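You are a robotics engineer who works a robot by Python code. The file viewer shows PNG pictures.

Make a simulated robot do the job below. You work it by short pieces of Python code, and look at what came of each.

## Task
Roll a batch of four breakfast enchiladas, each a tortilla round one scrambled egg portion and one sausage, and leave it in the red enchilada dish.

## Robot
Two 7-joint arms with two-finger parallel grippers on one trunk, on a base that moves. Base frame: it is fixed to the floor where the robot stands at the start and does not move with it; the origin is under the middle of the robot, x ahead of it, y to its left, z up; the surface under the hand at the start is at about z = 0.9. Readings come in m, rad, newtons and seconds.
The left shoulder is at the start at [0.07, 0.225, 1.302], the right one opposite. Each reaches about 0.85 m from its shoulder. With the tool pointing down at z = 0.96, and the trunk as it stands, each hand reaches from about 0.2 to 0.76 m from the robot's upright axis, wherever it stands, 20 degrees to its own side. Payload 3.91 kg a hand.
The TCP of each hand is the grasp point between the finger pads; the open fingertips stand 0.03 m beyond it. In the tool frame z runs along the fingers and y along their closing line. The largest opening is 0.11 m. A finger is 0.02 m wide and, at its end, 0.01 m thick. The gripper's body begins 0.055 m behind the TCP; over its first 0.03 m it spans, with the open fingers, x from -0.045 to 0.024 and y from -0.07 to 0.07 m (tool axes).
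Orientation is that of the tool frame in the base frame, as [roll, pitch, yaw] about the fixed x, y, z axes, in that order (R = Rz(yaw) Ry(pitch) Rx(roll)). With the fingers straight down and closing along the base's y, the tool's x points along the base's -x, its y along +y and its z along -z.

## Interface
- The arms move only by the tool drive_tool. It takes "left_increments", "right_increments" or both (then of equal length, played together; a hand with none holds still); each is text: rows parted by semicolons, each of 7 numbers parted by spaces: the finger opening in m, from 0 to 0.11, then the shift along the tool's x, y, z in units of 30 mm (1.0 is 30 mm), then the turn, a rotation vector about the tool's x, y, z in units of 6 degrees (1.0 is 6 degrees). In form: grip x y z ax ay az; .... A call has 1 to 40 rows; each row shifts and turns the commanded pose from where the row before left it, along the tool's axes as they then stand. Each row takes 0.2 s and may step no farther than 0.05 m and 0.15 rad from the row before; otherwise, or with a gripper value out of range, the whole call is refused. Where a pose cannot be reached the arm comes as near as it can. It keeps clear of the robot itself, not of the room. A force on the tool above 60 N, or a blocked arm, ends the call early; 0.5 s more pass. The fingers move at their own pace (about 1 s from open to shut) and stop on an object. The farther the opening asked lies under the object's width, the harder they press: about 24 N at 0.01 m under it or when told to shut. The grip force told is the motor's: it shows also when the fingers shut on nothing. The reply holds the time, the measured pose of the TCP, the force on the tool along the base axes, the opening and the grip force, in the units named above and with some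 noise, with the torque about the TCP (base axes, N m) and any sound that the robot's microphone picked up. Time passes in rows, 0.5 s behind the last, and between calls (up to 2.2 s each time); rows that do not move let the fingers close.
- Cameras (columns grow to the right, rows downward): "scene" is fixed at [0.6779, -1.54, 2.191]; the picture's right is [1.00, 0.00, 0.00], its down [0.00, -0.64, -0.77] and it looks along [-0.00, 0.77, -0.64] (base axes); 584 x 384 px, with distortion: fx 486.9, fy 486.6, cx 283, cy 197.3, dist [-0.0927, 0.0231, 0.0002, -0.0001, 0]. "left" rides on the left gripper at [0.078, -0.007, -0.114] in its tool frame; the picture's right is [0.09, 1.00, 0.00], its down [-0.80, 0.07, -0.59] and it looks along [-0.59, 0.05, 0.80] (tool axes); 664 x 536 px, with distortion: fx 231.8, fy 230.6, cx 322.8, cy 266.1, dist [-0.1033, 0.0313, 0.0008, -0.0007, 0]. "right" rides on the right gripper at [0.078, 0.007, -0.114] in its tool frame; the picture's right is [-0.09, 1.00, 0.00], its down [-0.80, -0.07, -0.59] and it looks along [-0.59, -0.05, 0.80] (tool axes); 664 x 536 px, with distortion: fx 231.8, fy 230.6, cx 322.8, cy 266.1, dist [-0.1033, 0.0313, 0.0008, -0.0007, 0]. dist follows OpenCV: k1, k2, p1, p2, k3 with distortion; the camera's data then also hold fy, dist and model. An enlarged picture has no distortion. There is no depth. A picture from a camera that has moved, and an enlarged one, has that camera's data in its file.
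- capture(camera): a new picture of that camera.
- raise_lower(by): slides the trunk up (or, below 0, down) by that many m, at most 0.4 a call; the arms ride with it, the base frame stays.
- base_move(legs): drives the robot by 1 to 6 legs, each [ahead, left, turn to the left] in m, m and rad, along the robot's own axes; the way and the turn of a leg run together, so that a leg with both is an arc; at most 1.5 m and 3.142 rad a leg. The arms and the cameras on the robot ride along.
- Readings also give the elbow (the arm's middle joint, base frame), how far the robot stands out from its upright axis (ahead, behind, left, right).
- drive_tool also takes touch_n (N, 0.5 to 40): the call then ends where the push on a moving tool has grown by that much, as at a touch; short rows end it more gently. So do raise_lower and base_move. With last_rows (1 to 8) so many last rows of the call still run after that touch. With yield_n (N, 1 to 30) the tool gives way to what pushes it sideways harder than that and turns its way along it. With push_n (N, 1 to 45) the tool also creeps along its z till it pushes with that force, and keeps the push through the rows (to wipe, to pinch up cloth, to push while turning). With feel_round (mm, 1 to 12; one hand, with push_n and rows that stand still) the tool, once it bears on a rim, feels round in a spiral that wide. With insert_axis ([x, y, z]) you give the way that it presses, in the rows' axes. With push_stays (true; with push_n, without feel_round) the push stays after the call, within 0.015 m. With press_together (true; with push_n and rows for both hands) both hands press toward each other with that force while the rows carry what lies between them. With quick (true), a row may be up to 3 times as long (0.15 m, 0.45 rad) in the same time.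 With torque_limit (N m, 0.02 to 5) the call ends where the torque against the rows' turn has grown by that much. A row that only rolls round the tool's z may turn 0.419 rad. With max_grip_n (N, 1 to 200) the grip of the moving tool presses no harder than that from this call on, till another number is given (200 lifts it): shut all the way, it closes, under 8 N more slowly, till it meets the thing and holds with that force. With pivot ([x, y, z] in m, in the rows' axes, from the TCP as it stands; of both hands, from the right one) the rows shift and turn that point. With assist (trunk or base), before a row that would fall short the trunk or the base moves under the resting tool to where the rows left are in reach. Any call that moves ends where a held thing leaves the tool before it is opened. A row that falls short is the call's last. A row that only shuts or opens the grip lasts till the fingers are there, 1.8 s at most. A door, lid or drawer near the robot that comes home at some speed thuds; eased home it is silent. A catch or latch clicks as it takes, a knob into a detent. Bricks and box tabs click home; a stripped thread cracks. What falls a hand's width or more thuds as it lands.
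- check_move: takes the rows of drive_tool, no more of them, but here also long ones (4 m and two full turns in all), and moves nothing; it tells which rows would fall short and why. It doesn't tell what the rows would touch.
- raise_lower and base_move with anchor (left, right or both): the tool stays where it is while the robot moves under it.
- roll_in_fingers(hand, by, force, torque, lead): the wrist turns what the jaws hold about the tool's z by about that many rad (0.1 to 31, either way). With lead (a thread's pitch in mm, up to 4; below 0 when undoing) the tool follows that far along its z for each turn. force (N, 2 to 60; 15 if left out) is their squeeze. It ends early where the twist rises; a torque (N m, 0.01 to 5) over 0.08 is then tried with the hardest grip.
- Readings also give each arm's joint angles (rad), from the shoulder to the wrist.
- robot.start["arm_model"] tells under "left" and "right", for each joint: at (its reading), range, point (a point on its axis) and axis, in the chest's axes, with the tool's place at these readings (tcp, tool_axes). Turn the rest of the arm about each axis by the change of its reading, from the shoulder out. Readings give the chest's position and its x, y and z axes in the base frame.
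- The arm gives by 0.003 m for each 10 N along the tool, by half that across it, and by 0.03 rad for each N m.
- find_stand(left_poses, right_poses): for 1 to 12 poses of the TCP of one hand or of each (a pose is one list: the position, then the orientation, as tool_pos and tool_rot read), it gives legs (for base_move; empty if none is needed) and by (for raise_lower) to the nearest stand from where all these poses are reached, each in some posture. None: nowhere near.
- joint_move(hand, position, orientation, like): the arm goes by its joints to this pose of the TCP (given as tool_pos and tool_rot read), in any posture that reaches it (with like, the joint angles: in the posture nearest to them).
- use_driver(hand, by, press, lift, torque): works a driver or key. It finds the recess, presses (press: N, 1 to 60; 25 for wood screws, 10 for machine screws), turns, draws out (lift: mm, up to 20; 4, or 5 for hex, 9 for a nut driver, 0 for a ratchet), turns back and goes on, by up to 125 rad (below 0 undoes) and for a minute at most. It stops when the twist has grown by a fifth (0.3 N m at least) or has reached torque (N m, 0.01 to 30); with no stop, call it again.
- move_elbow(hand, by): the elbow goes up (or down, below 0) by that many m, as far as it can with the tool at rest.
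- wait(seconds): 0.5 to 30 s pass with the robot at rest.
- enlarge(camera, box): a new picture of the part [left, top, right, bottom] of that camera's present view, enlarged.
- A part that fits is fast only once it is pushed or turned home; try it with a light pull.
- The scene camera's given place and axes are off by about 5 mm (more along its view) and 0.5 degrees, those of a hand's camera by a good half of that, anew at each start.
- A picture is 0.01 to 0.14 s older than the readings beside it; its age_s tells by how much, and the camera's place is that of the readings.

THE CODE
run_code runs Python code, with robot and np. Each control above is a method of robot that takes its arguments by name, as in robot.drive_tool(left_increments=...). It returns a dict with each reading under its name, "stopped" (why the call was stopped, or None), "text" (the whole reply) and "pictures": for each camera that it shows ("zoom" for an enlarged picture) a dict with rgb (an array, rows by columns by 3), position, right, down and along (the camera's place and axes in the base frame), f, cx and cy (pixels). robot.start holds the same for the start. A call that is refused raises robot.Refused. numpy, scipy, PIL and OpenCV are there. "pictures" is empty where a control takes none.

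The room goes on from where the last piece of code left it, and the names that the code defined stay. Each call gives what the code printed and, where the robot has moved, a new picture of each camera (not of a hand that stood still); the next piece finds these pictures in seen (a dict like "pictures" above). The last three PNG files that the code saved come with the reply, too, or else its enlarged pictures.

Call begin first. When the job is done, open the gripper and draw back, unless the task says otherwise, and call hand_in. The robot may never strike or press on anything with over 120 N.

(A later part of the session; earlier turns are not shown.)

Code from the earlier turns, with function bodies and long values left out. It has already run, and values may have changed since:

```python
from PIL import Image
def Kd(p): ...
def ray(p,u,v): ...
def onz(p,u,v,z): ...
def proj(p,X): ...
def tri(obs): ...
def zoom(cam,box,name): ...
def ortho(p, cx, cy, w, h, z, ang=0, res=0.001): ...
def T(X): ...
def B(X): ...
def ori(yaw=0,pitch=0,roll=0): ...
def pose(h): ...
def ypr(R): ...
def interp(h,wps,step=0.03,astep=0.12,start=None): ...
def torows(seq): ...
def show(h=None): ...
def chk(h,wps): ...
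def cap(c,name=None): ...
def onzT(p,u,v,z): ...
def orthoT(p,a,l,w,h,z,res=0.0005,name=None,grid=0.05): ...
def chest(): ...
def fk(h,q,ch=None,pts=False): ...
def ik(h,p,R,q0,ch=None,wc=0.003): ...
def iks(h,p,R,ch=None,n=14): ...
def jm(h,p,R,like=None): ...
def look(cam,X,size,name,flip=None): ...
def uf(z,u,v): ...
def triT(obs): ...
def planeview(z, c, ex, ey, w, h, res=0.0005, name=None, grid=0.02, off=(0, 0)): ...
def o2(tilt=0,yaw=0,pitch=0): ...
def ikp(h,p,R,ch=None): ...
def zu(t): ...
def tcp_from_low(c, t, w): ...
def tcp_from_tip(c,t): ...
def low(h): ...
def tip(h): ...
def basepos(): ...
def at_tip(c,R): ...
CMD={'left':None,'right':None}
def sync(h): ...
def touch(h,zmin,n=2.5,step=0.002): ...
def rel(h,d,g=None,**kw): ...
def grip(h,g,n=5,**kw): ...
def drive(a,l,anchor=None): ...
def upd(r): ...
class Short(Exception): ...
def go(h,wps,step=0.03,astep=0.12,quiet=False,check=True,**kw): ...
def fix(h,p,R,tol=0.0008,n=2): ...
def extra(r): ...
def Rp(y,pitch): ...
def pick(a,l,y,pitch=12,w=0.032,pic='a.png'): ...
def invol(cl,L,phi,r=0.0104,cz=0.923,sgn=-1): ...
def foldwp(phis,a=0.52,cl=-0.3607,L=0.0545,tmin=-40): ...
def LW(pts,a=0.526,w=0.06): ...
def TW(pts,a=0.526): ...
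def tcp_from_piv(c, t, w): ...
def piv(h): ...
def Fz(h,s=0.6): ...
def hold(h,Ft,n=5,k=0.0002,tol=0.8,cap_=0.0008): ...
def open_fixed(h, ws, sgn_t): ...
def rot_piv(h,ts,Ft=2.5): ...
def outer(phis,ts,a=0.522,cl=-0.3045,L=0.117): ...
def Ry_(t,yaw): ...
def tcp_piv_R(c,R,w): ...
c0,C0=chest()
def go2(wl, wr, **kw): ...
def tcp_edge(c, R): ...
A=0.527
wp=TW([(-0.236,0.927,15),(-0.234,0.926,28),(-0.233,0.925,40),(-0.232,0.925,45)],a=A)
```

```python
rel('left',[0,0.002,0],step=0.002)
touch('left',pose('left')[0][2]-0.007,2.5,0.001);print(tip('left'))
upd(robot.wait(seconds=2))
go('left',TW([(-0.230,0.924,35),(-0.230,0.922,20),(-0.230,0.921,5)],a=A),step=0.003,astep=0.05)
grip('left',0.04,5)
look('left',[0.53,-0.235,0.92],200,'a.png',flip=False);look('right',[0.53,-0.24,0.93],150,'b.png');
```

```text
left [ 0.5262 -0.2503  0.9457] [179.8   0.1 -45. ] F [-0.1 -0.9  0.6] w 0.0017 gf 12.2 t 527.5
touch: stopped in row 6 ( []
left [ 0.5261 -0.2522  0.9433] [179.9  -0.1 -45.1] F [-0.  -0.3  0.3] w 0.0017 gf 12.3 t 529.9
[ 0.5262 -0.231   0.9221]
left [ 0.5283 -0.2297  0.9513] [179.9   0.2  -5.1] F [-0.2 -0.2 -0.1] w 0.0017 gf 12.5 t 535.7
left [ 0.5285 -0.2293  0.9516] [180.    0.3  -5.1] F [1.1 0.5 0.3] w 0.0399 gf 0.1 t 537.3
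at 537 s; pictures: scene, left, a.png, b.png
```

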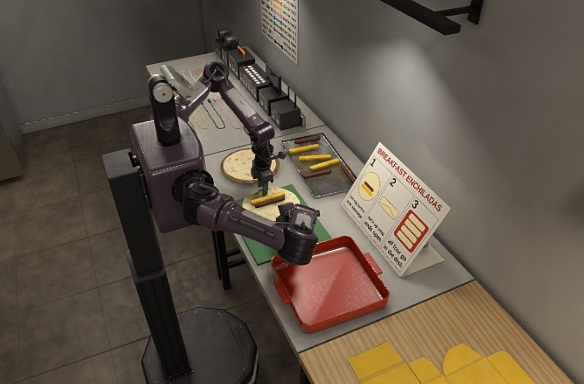

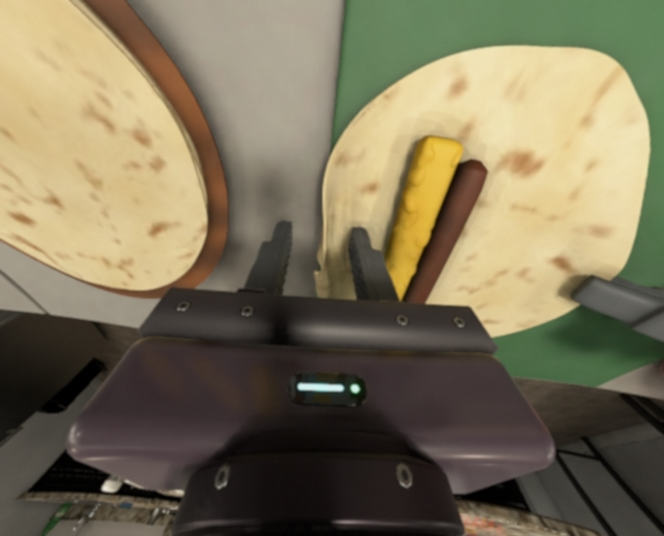

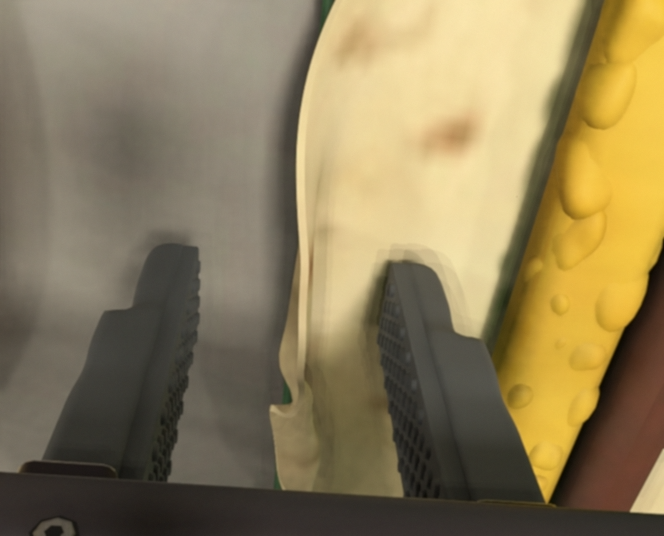

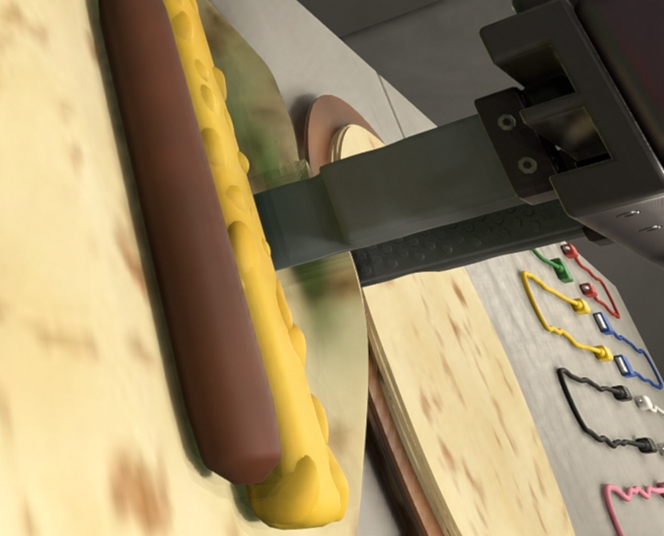

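```python
rel('left',[0,0,0.05],step=0.01)
R=o2(0,0)
go('left',[([0.523,-0.298,1.0],R,0.06),([0.523,-0.298,0.975],R)],max_grip_n=200)
p=cap('left');orthoT(p,0.53,-0.31,0.3,0.28,0.925,0.0004,'a.png',grid=0.02);
```

```text
left [ 0.5284 -0.2308  0.9998] [180.    0.3  -5.1] F [-0.1  0.2  0.2] w 0.0399 gf 0.0 t 539.5
left [ 0.5234 -0.2975  0.974 ] [179.9   0.4  -0.3] F [-0.2  1.  -0.1] w 0.0601 gf 0.1 t 540.8
at 541 s; pictures: scene, left, a.png
```

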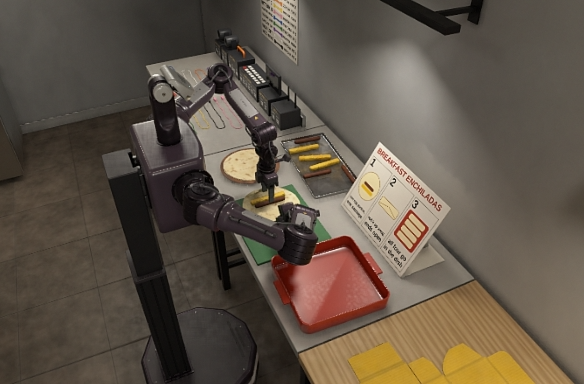

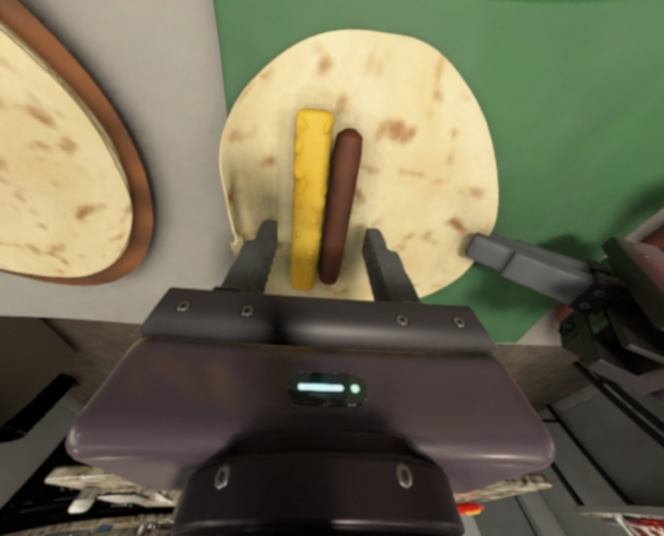

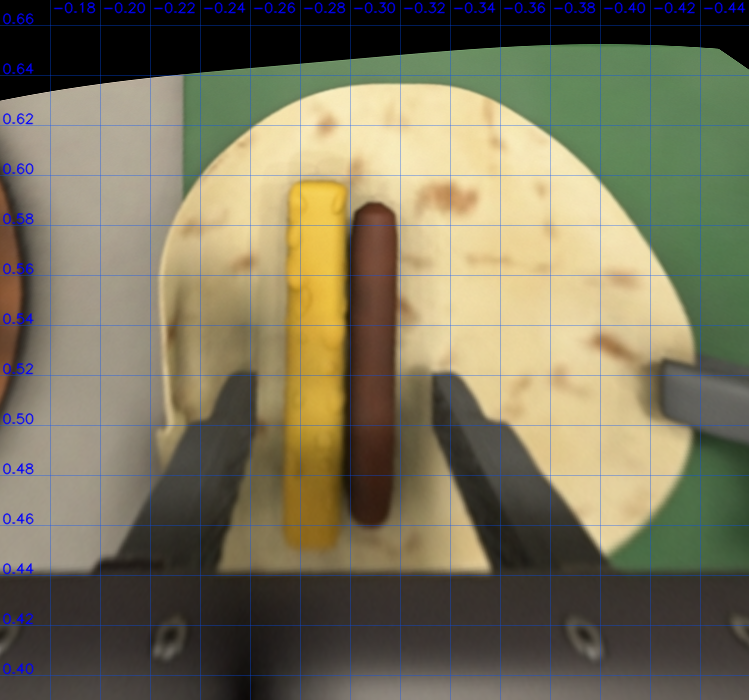

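```python
look('left',[0.50,-0.226,0.925],110,'c.png',flip=False)
go('left',[([0.523,-0.2955,0.965],R,0.056),([0.523,-0.2955,0.9465],R)],step=0.004,touch_n=3)
grip('left',0.0,8,max_grip_n=5)
rel('left',[0,0,0.006],step=0.003,quiet=True);rel('left',[0,0.017,0],step=0.004,quiet=True)
go('left',[([0.523,-0.2785,0.9465],R)],step=0.002,touch_n=3)
grip('left',0.053,4,max_grip_n=200)
rel('left',[0,0,0.06],step=0.01)
go('right',TW([(-0.47,0.928,50)],a=0.522),step=0.005)
go('left',[([0.523,-0.30,1.02],R)])
p=cap('left');orthoT(p,0.53,-0.36,0.3,0.28,0.925,0.0004,'a.png',grid=0.02);
```

```text
left [ 0.5231 -0.2964  0.9462] [180.    0.1   0.1] F [ 1.1 -0.2 -0.1] w 0.0559 gf 0.0 t 542.9
left [ 0.5227 -0.2964  0.9464] [179.9   0.2   0. ] F [ 0.4 -0.6  0.1] w 0.0457 gf 6.0 t 549.6
left [ 0.5244 -0.2774  0.9466] [179.9   0.2   0. ] F [ 0.2 -0.3 -1.2] w 0.0457 gf 5.4 t 553.4
left [ 0.5245 -0.2774  0.947 ] [179.9   0.2   0. ] F [-0.4 -0.   0.4] w 0.053 gf 0.0 t 554.9
left [ 0.5242 -0.2762  1.0063] [179.9   0.2   0. ] F [0.  0.5 0.1] w 0.053 gf 0.0 t 556.4
right [ 0.5224 -0.4931  0.9473] [179.8  -0.  -49.9] F [ 0.7  0.  -0.5] w 0.002 gf 9.9 t 559.4
left [ 0.5245 -0.3003  1.0205] [179.9   0.2  -0.1] F [ 0.2  0.4 -0.2] w 0.053 gf 0.0 t 560.5
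at 561 s; pictures: scene, right, left, c.png, a.png
```

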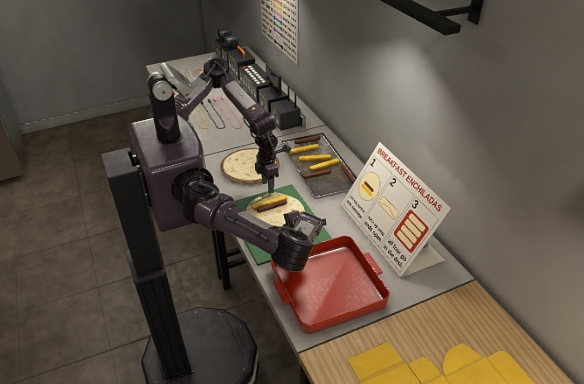

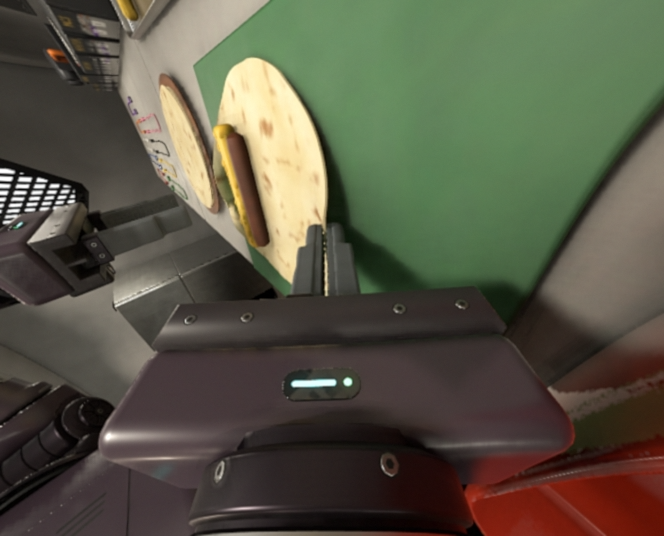

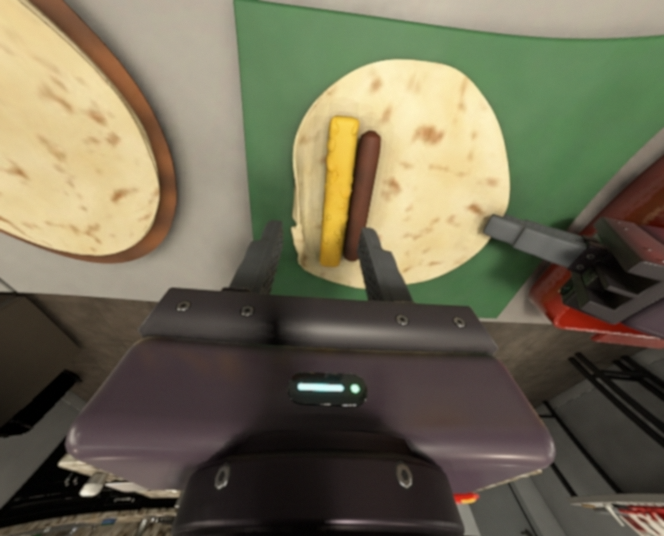

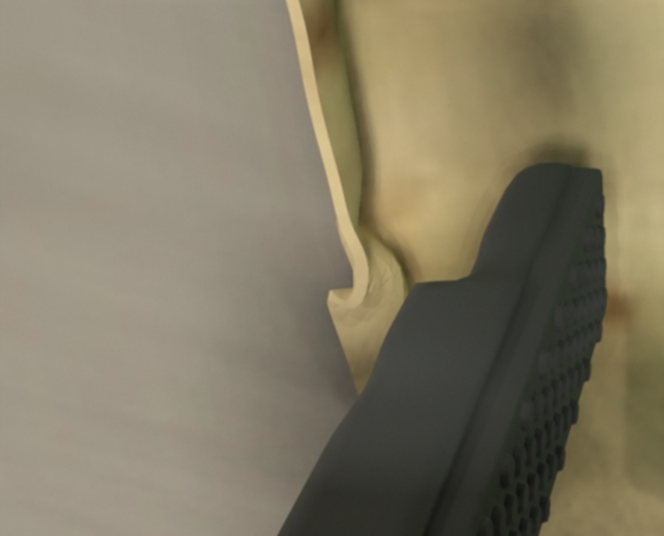

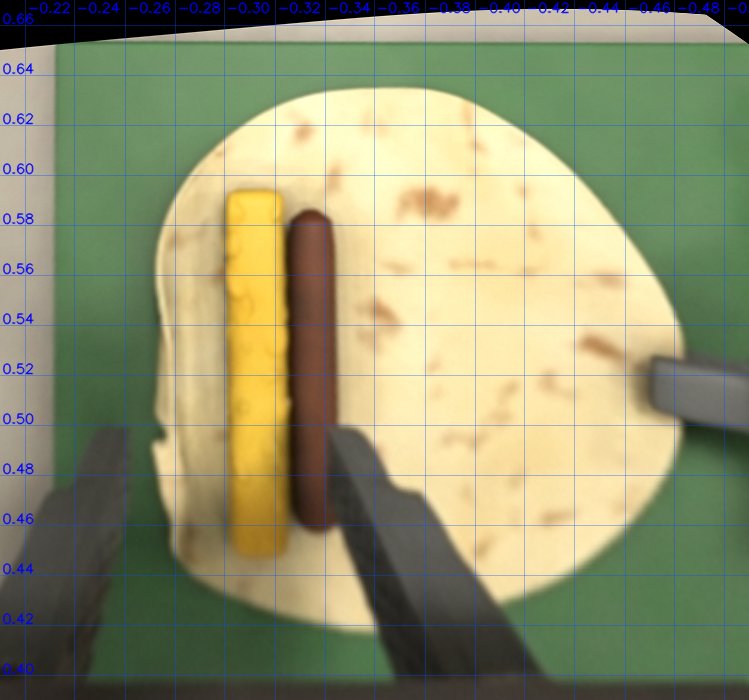

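```python
go('left',[([0.523,-0.22,1.0],o2(-15),0.0),(None,None,0.0,3)],max_grip_n=10)
drive(0.11,-0.32,'right')
def tcp_lead(c,t):
    z,u=zu(t); return np.array(c,float)-0.03*z-np.sign(t)*u*0.010
def LD(pts,a=0.526): return [(tcp_lead([a,l,z],t),o2(t)) for l,z,t in pts]
def lead(h):
    p,R=pose(h);y=R[:,1]*np.sign(R[2,1]);return p+0.03*R[:,2]+y*0.010
go('left',LD([(-0.258,0.95,-15),(-0.262,0.93,-15)]),step=0.015)
fix('left',tcp_lead([0.526,-0.264,0.923],-15),o2(-15),n=1)
touch('left',pose('left')[0][2]-0.01,2,0.001);c=lead('left');print(c);z0=c[2]+0.001
go('left',LD([(-0.264,z0,-15),(-0.274,z0+0.0005,-15),(-0.278,z0+0.004,-20),(-0.283,z0+0.009,-28)]),step=0.002,astep=0.04);print(lead('left'))
look('left',[0.54,-0.29,0.925],220,'a.png',flip=False);look('right',[0.53,-0.29,0.93],150,'b.png');
```

```text
left [ 0.5244 -0.2169  0.9989] [-179.7    0.1   14.9] F [-0.4 -0.   0.2] w 0.025 gf 0.0 t 562.6
None [] (array([ 0.1092, -0.3182]), 0.006000000000000005)
left [ 0.5233 -0.1219  0.9993] [-179.8    0.1   14.9] F [-0.3  0.9 -0.7] w 0.0002 gf 14.9 t 565.5
right [ 0.5225 -0.4921  0.9461] [179.8  -0.1 -49.9] F [ 0.2  0.5 -0.8] w 0.002 gf 9.4 t 565.5
left [ 0.5259 -0.2451  0.9546] [-179.7    0.1   14.9] F [-0.6  0.4 -0.3] w 0.0002 gf 14.6 t 568.5
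touch: stopped in row 9 ( []
left [ 0.5242 -0.2453  0.944 ] [179.7   0.2  14.9] F [-0.4 -0.2  1.1] w 0.0002 gf 14.9 t 573.8
[ 0.524  -0.2627  0.9176]
left [ 0.5266 -0.2596  0.948 ] [-179.8   -0.1   28.2] F [0.4 0.5 1.1] w 0.0002 gf 14.4 t 577.1
[ 0.5267 -0.2826  0.9263]
at 577 s; pictures: scene, left, a.png, b.png
```

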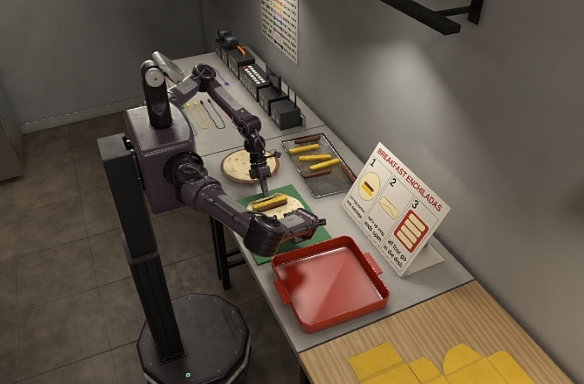

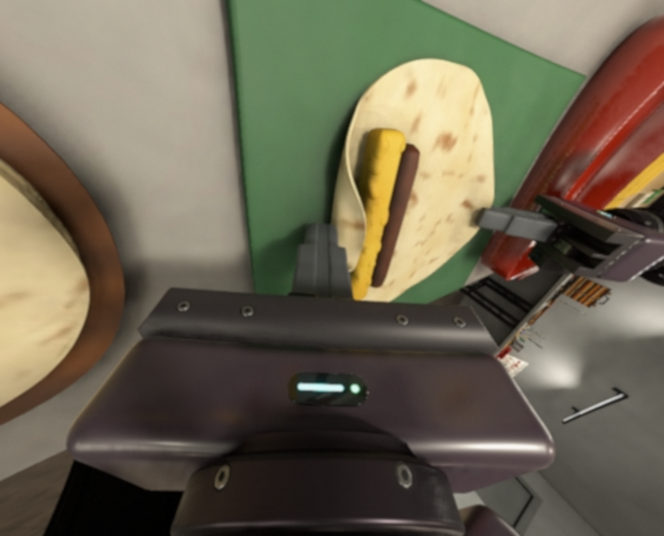

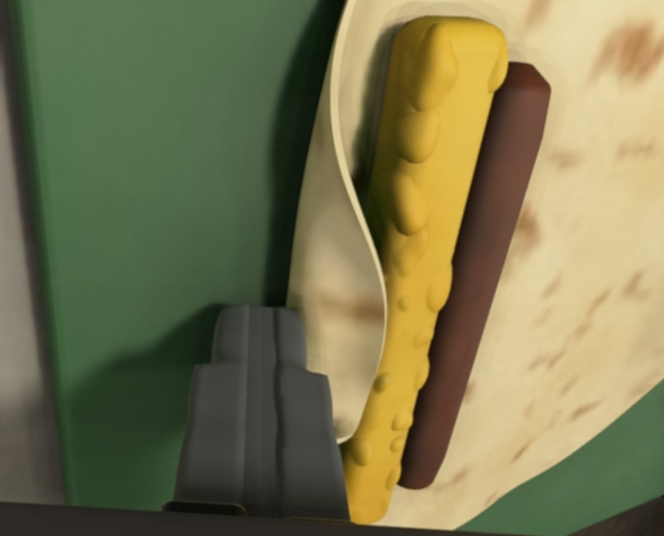

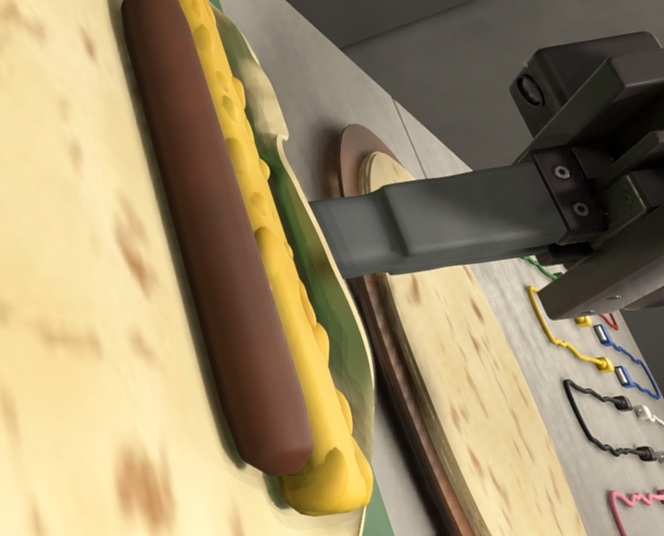

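```python
go('left',LD([(-0.289,0.930,-40),(-0.294,0.932,-52),(-0.2965,0.933,-62)]),step=0.002,astep=0.04,touch_n=4);print(lead('left'))
look('left',[0.54,-0.30,0.93],220,'a.png',flip=False);look('right',[0.53,-0.30,0.93],150,'b.png');
```

```text
left [ 0.5261 -0.2663  0.937 ] [180.   -0.3  62.2] F [ 0.1  0.2 -0.3] w 0.0002 gf 14.9 t 581.8
[ 0.5261 -0.2975  0.9319]
at 582 s; pictures: scene, left, a.png, b.png
```

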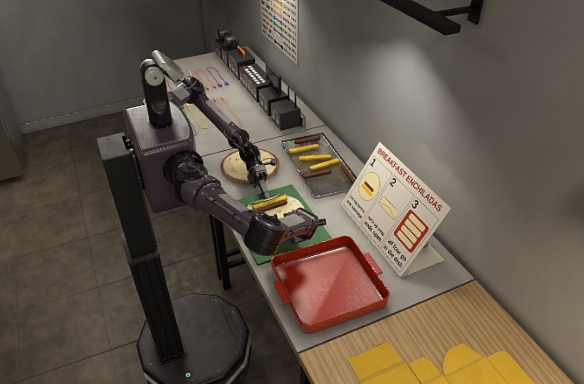

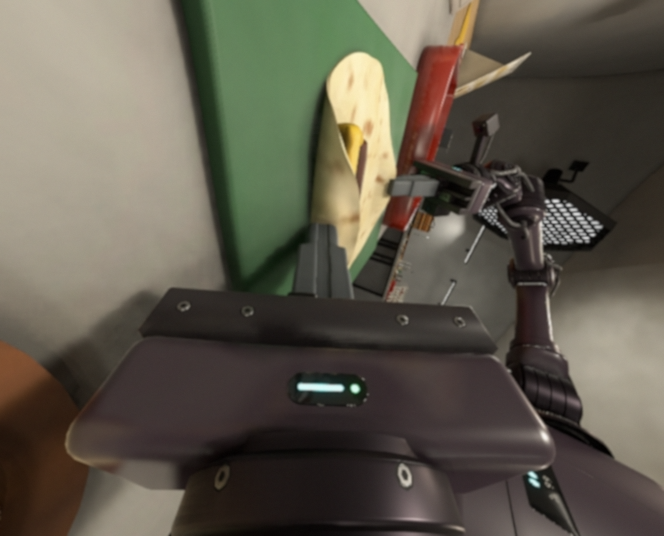

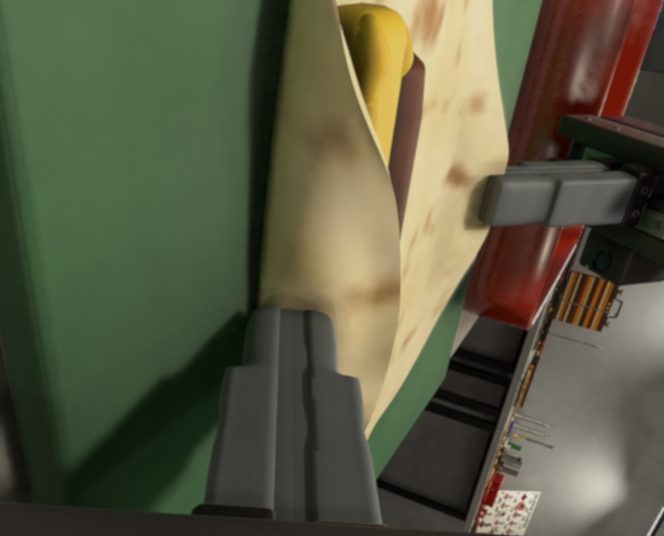

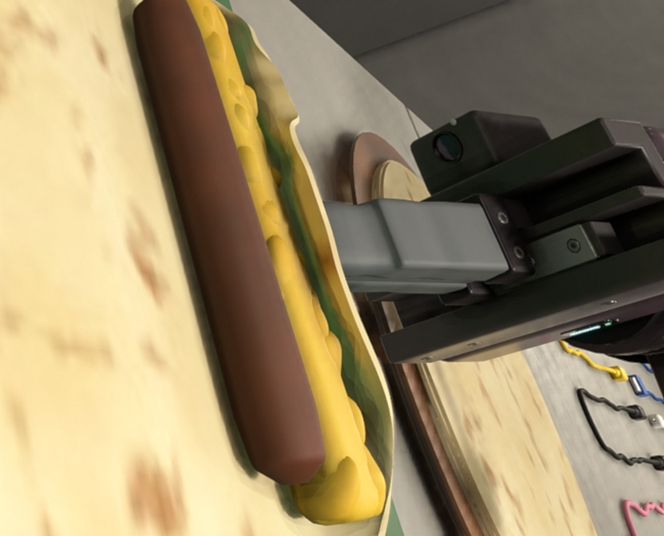

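```python
zl=look('left',[0.54,-0.30,0.93],220,None,flip=False);zr=look('right',[0.53,-0.30,0.93],150,None)
print(triT([(zl,398,292),uf(zr,337,262)]),tip('right'))
for f in [90,110,120,125]: print(f,invol(-0.337,0.130,f))
wp=outer([15,30,45,60,75,90,100,110,120],[50,48,42,32,22,12,6,2,0],a=0.523,cl=-0.337,L=0.130)+TW([(-0.277,1.005,0),(-0.273,0.99,0),(-0.272,0.98,0)],a=0.524)
go('right',wp,step=0.006,astep=0.05);show('left')
look('left',[0.54,-0.30,0.94],260,'a.png',flip=False);look('right',[0.57,-0.30,0.94],300,'b.png');look('scene',[0.524,-0.31,0.94],90,'c.png');
```

```text
(array([ 0.5367, -0.3148,  0.9417]), [0.0017, 0.0017]) [ 0.5227 -0.4689  0.9271]
90 [-0.3474  1.0367]
110 [-0.3091  1.03  ]
120 [-0.2919  1.0219]
125 [-0.284   1.0169]
right [ 0.5229 -0.2713  1.0095] [179.9  -0.1  -0.1] F [-0.   0.7 -0.7] w 0.002 gf 9.8 t 594.8
left [ 0.5258 -0.2644  0.9376] [180.   -0.4  62.3] F [ 0.4  0.4 -0.2] w 0.0002 gf 14.7 t 594.8
at 595 s; pictures: scene, right, a.png, b.png, c.png
```

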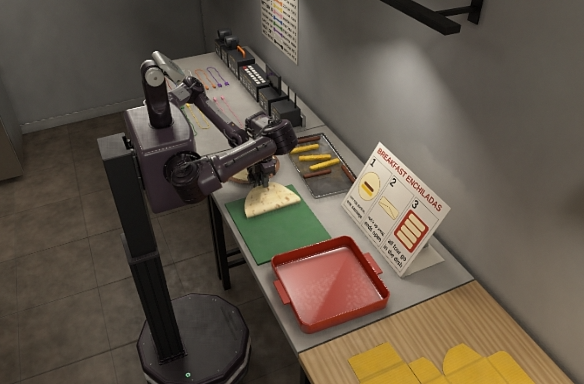

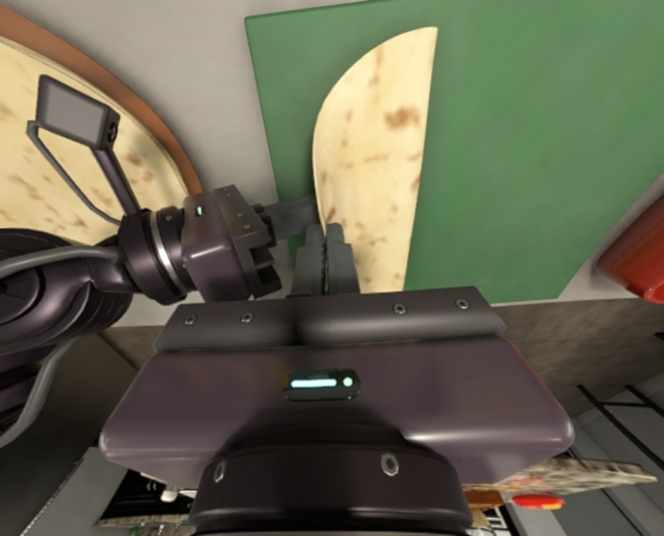

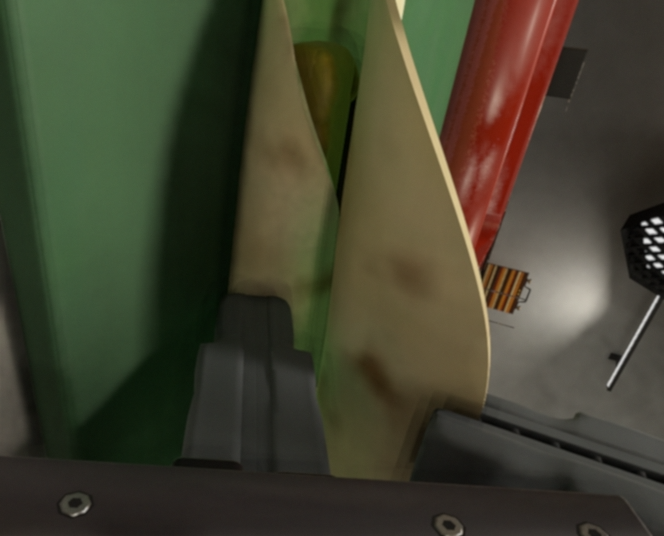

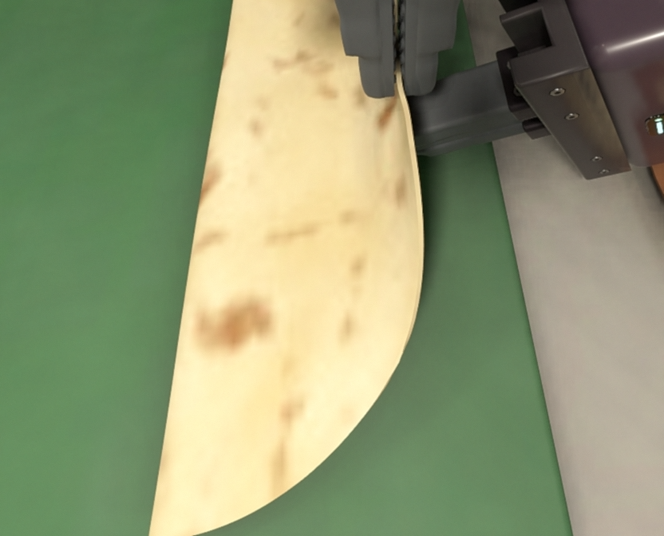

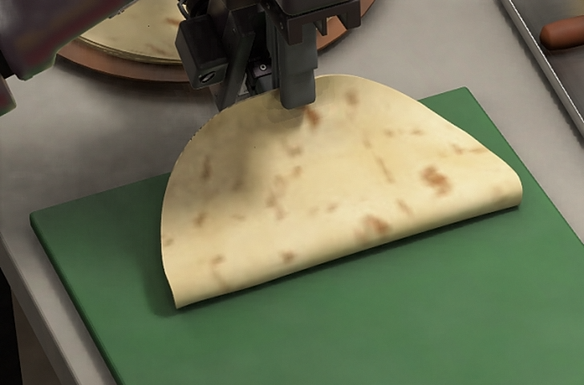

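```python
rel('right',[0,0,-0.006],step=0.003)
rel('left',[0,0.015,0.004],step=0.002)
look('left',[0.54,-0.30,0.93],260,'a.png',flip=False);
```

```text
right [ 0.5247 -0.2713  1.0038] [179.9  -0.1  -0.1] F [-0.2  1.4  0.7] w 0.002 gf 10.1 t 595.7
left [ 0.5266 -0.2501  0.9411] [-179.9   -0.3   62.3] F [-0.6  0.4  0. ] w 0.0002 gf 15.0 t 598.0
at 598 s; pictures: scene, right, left, a.png
```

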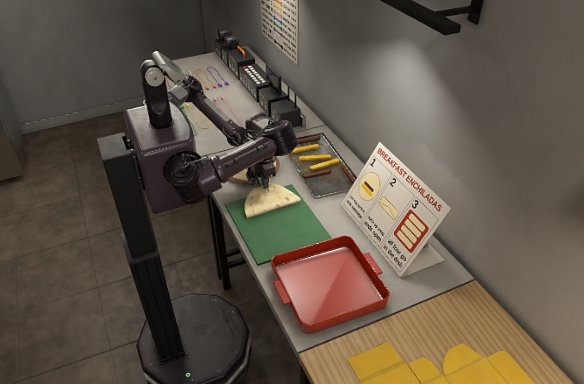

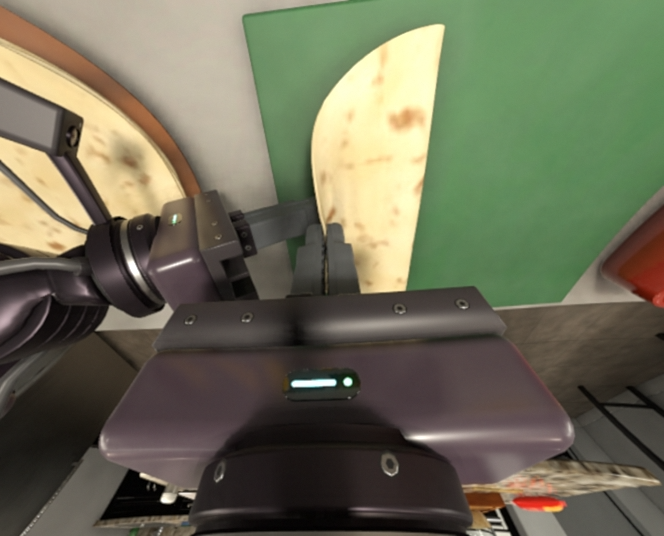

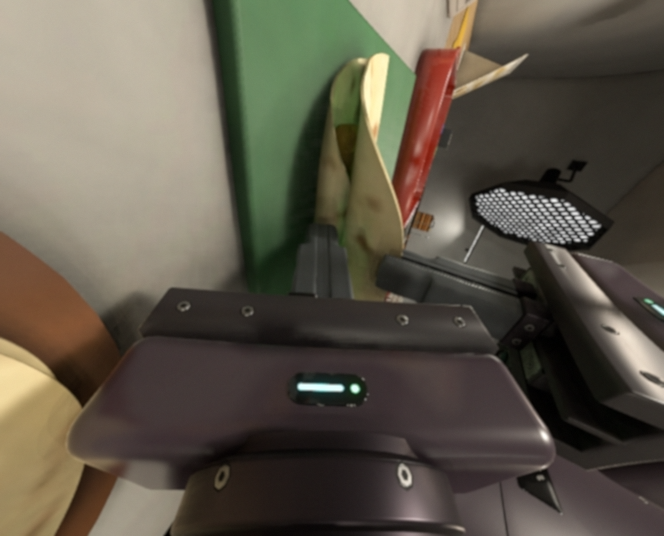

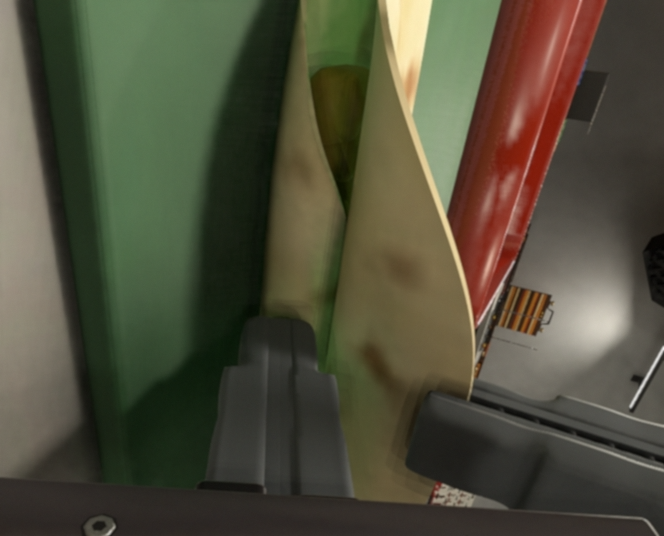

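```python
def xsec(h,a,l,z,name,size=260,w=0.14,hh=0.09):
    zz=look(h,[a,l,z],size,None,flip=False)
    planeview(zz,[a,0,0],[0,-1,0],[0,0,-1],w,hh,0.0002,name,grid=0.01,off=(-l,-z)); return zz
z1=xsec('left',0.56,-0.29,0.935,'b.png')
rel('left',[0,0.012,0.005],step=0.002)
z2=xsec('left',0.56,-0.29,0.935,'c.png');Image.fromarray(z2['rgb']).save('a.png')
```

```text
left [ 0.526  -0.2385  0.9465] [-179.9   -0.3   62.3] F [-0.2 -0.5  1. ] w 0.0002 gf 14.9 t 599.7
at 600 s; pictures: scene, left, b.png, c.png, a.png
```

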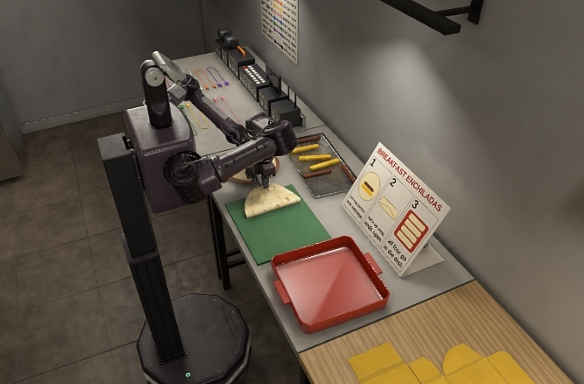

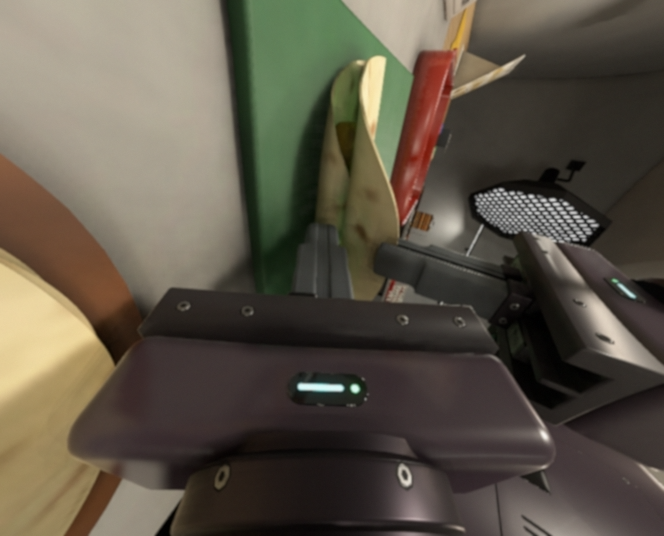

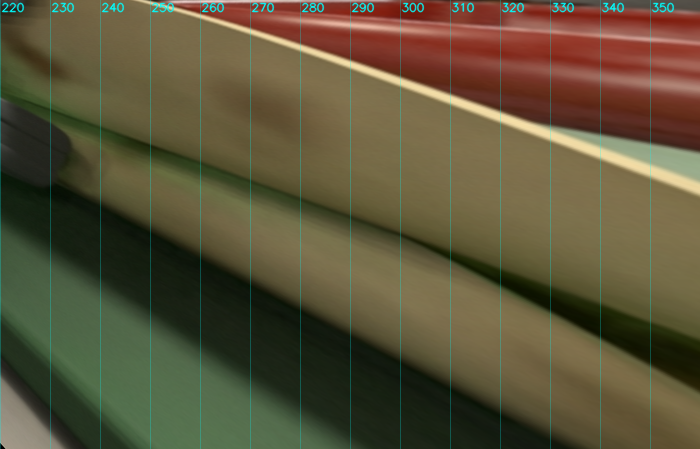

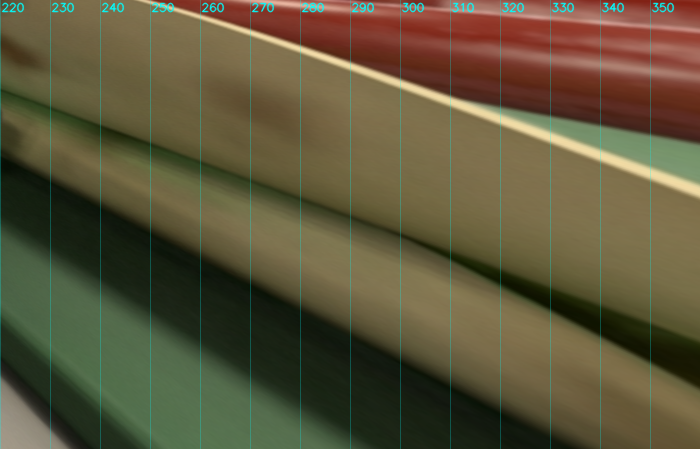

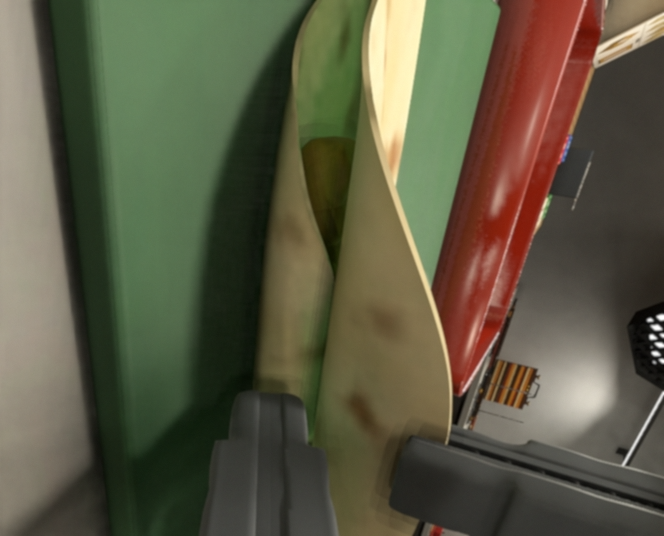

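```python
p,R=CMD['left'];go('left',[(p-0.10*R[:,2],R)],step=0.01)
wp=TW([(-0.258,0.966,-5),(-0.247,0.956,-10),(-0.240,0.946,-15),(-0.238,0.938,-18)],a=0.524)
go('right',wp,step=0.003,astep=0.04)
look('left',[0.54,-0.29,0.93],200,'a.png',flip=False);look('right',[0.57,-0.29,0.93],340,'b.png');look('scene',[0.524,-0.31,0.93],90,'c.png');
```

```text
left [ 0.5249 -0.1497  0.9934] [-179.9   -0.3   62.3] F [ 0.4  0.2 -0.9] w 0.0002 gf 14.9 t 602.2
right [ 0.5235 -0.231   0.9725] [179.7  -0.1  15.7] F [ 0.4  0.6 -0.1] w 0.002 gf 9.8 t 606.6
at 607 s; pictures: scene, right, left, a.png, b.png, c.png
```

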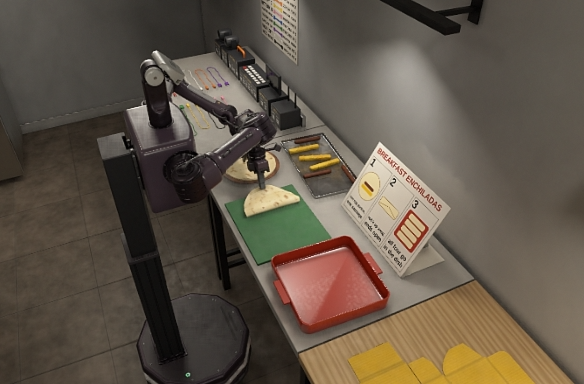

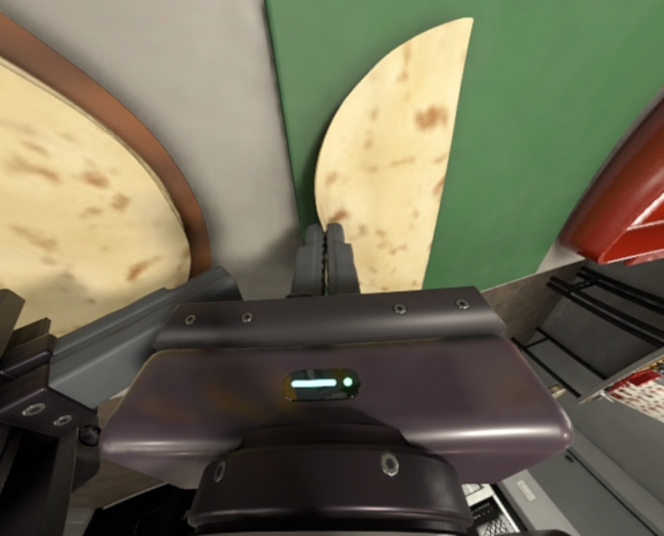

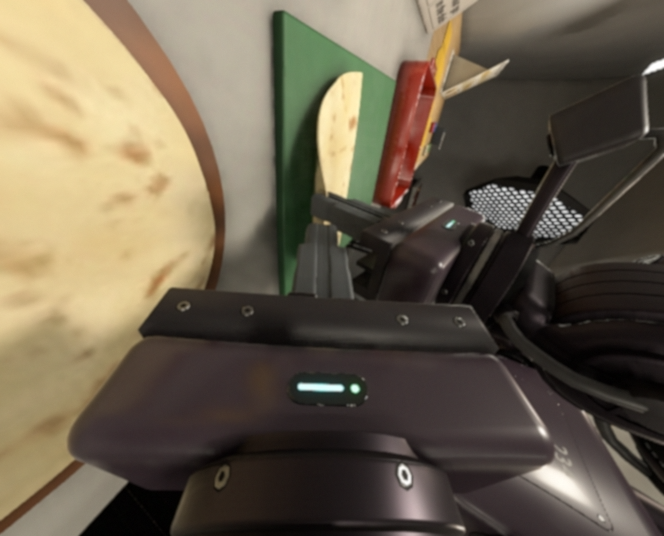

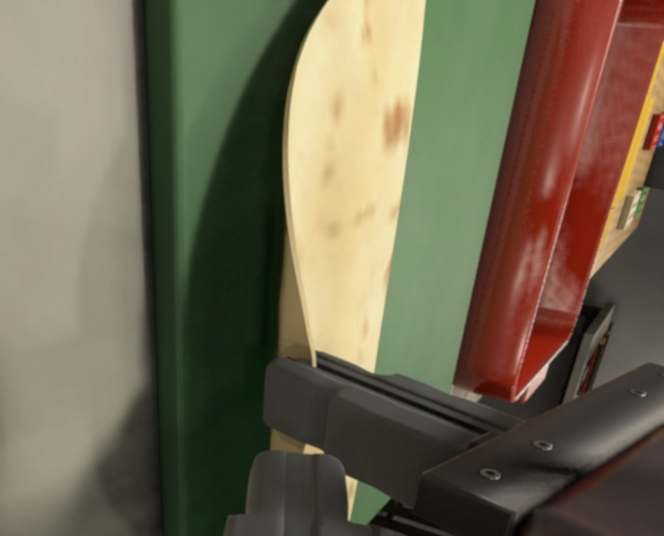

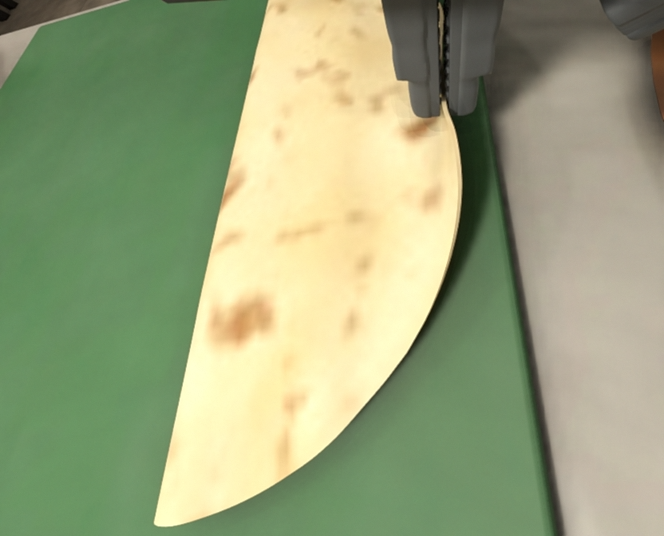

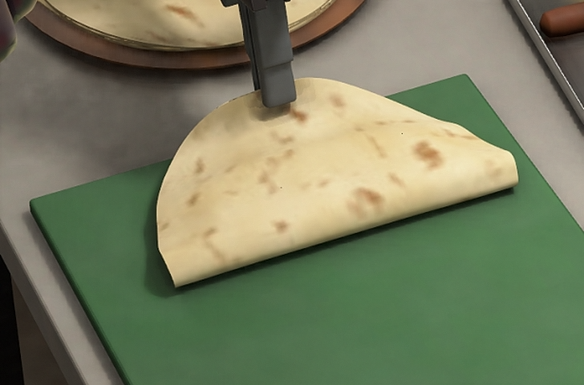

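```python
grip('right',0.03,5,max_grip_n=200)
look('scene',[0.524,-0.31,0.93],90,'c.png')
rel('right',[0,0.005,0.04],step=0.008)
go('right',[([0.56,-0.32,1.02],o2(0),0.09)])
p=cap('right');orthoT(p,0.53,-0.31,0.24,0.28,0.93,0.0004,'a.png',grid=0.02)
look('left',[0.54,-0.29,0.93],200,'b.png',flip=False);
```

```text
right [ 0.5231 -0.2312  0.9728] [179.7  -0.1  15.7] F [-1.4  0.3 -0.1] w 0.0296 gf 0.1 t 608.2
right [ 0.5228 -0.2266  1.0134] [179.7  -0.1  15.7] F [ 0.2 -0.4 -0.4] w 0.0296 gf 0.1 t 609.7
right [ 0.5583 -0.3263  1.0237] [179.8  -0.1  -2.1] F [-0.1 -0.3  0. ] w 0.0902 gf 0.0 t 611.0
at 611 s; pictures: scene, right, c.png, a.png, b.png
```

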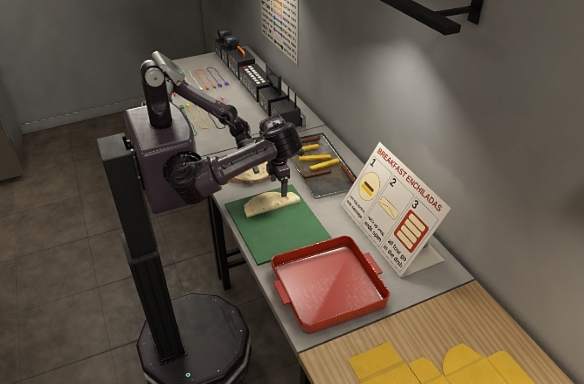

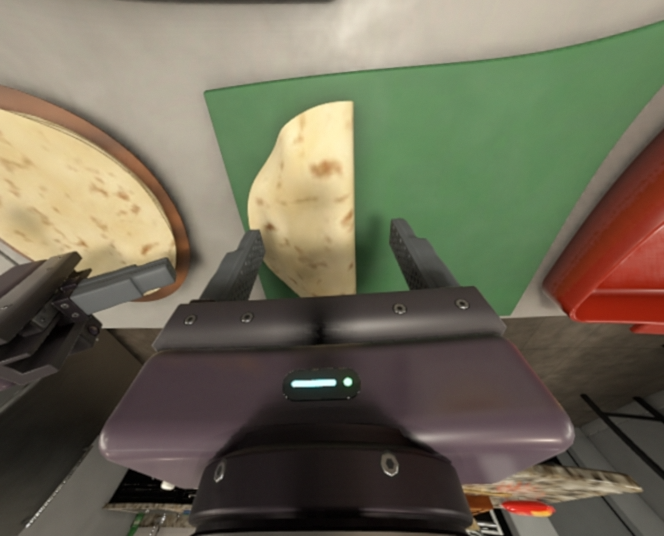

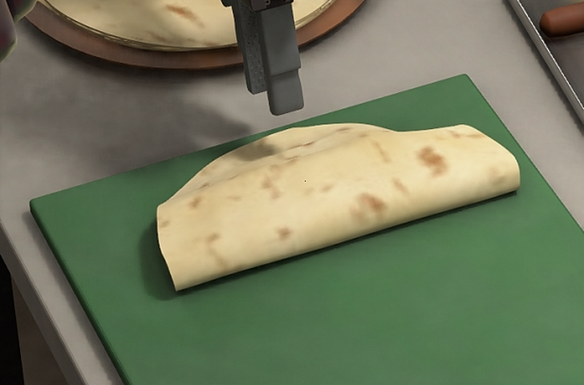

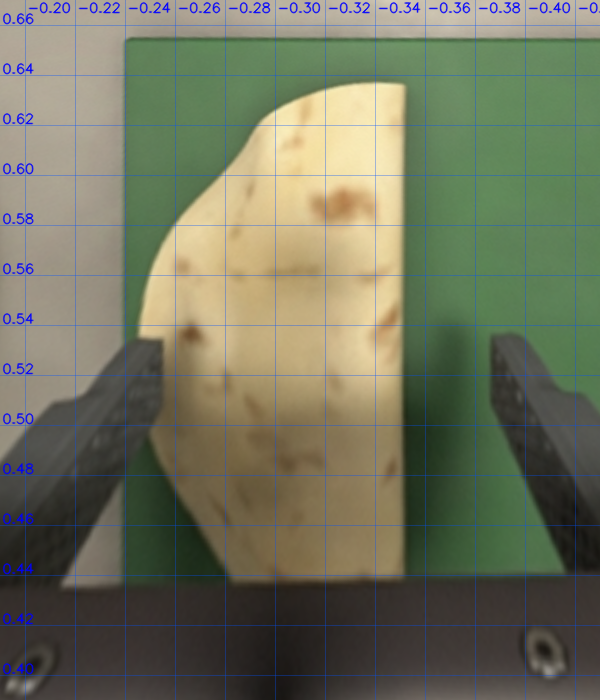

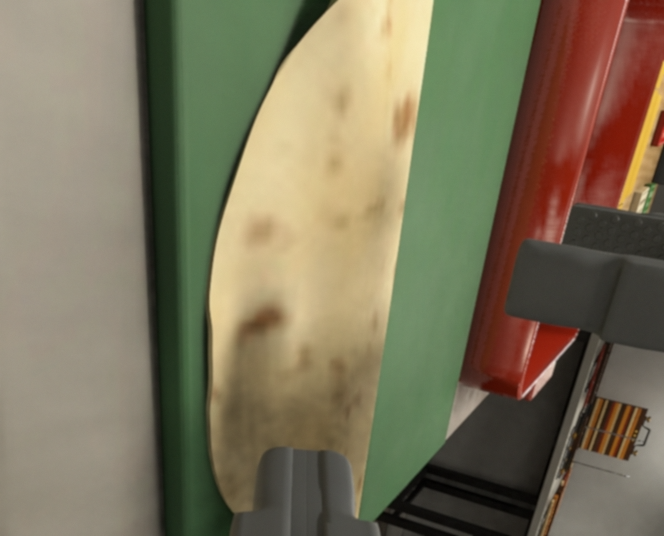

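```python
CMD['right']=None
go('right',[([0.52,-0.45,1.05],o2(0))])
for a,l,z in [(0.11,-0.32,1.3),(0.0,-0.32,1.3),(0.0,-0.45,1.3),(-0.08,-0.4,1.3),(-0.08,-0.5,1.3)]:
    ch=(np.array([a,l,z]),C0); s=''
    for R in [ori(0,48),ori(-20,48)]:
        q,e,m=ik('left',np.array([0.365,-0.32,0.95]),R,np.array([0.7,1,-1.1,2.2,-1.2,-1,2.4]),ch); s+=' %s %.3f %.2f'%(q.round(2),e,m)
    print(a,l,s)
```

```text
right [ 0.5213 -0.4494  1.048 ] [179.9   0.1  -0.3] F [ 0.1  0.2 -0.8] w 0.0902 gf 0.1 t 613.1
0.11 -0.32  [ 0.83  0.38 -1.91  2.26 -0.41 -1.92  2.27] 0.000 0.09 [ 1.09  0.41 -2.05  2.35 -0.68 -1.64  2.45] 0.000 0.16
0.0 -0.32  [ 0.91  0.49 -1.75  2.14 -0.25 -1.63  1.97] 0.000 0.37 [ 0.17  0.51 -1.34  2.18  0.98 -1.04  0.05] 0.000 0.33
0.0 -0.45  [ 1.45  0.79 -2.25  2.36 -0.41 -1.38  2.42] 0.000 0.15 [ 0.1   1.15 -1.1   2.39  0.32 -0.86  0.83] 0.000 0.13
-0.08 -0.4  [ 0.61  0.71 -1.52  2.09  0.77 -1.29  0.77] 0.000 0.42 [ 0.27  0.84 -0.98  2.16 -0.07 -0.96  0.99] 0.000 0.35
-0.08 -0.5  [ 0.08  0.96 -0.84  2.22  0.24 -1.06  0.96] 0.000 0.29 [ 0.15  1.17 -0.79  2.21 -0.2  -0.69  1.2 ] 0.000 0.30
at 613 s; pictures: scene, right
```

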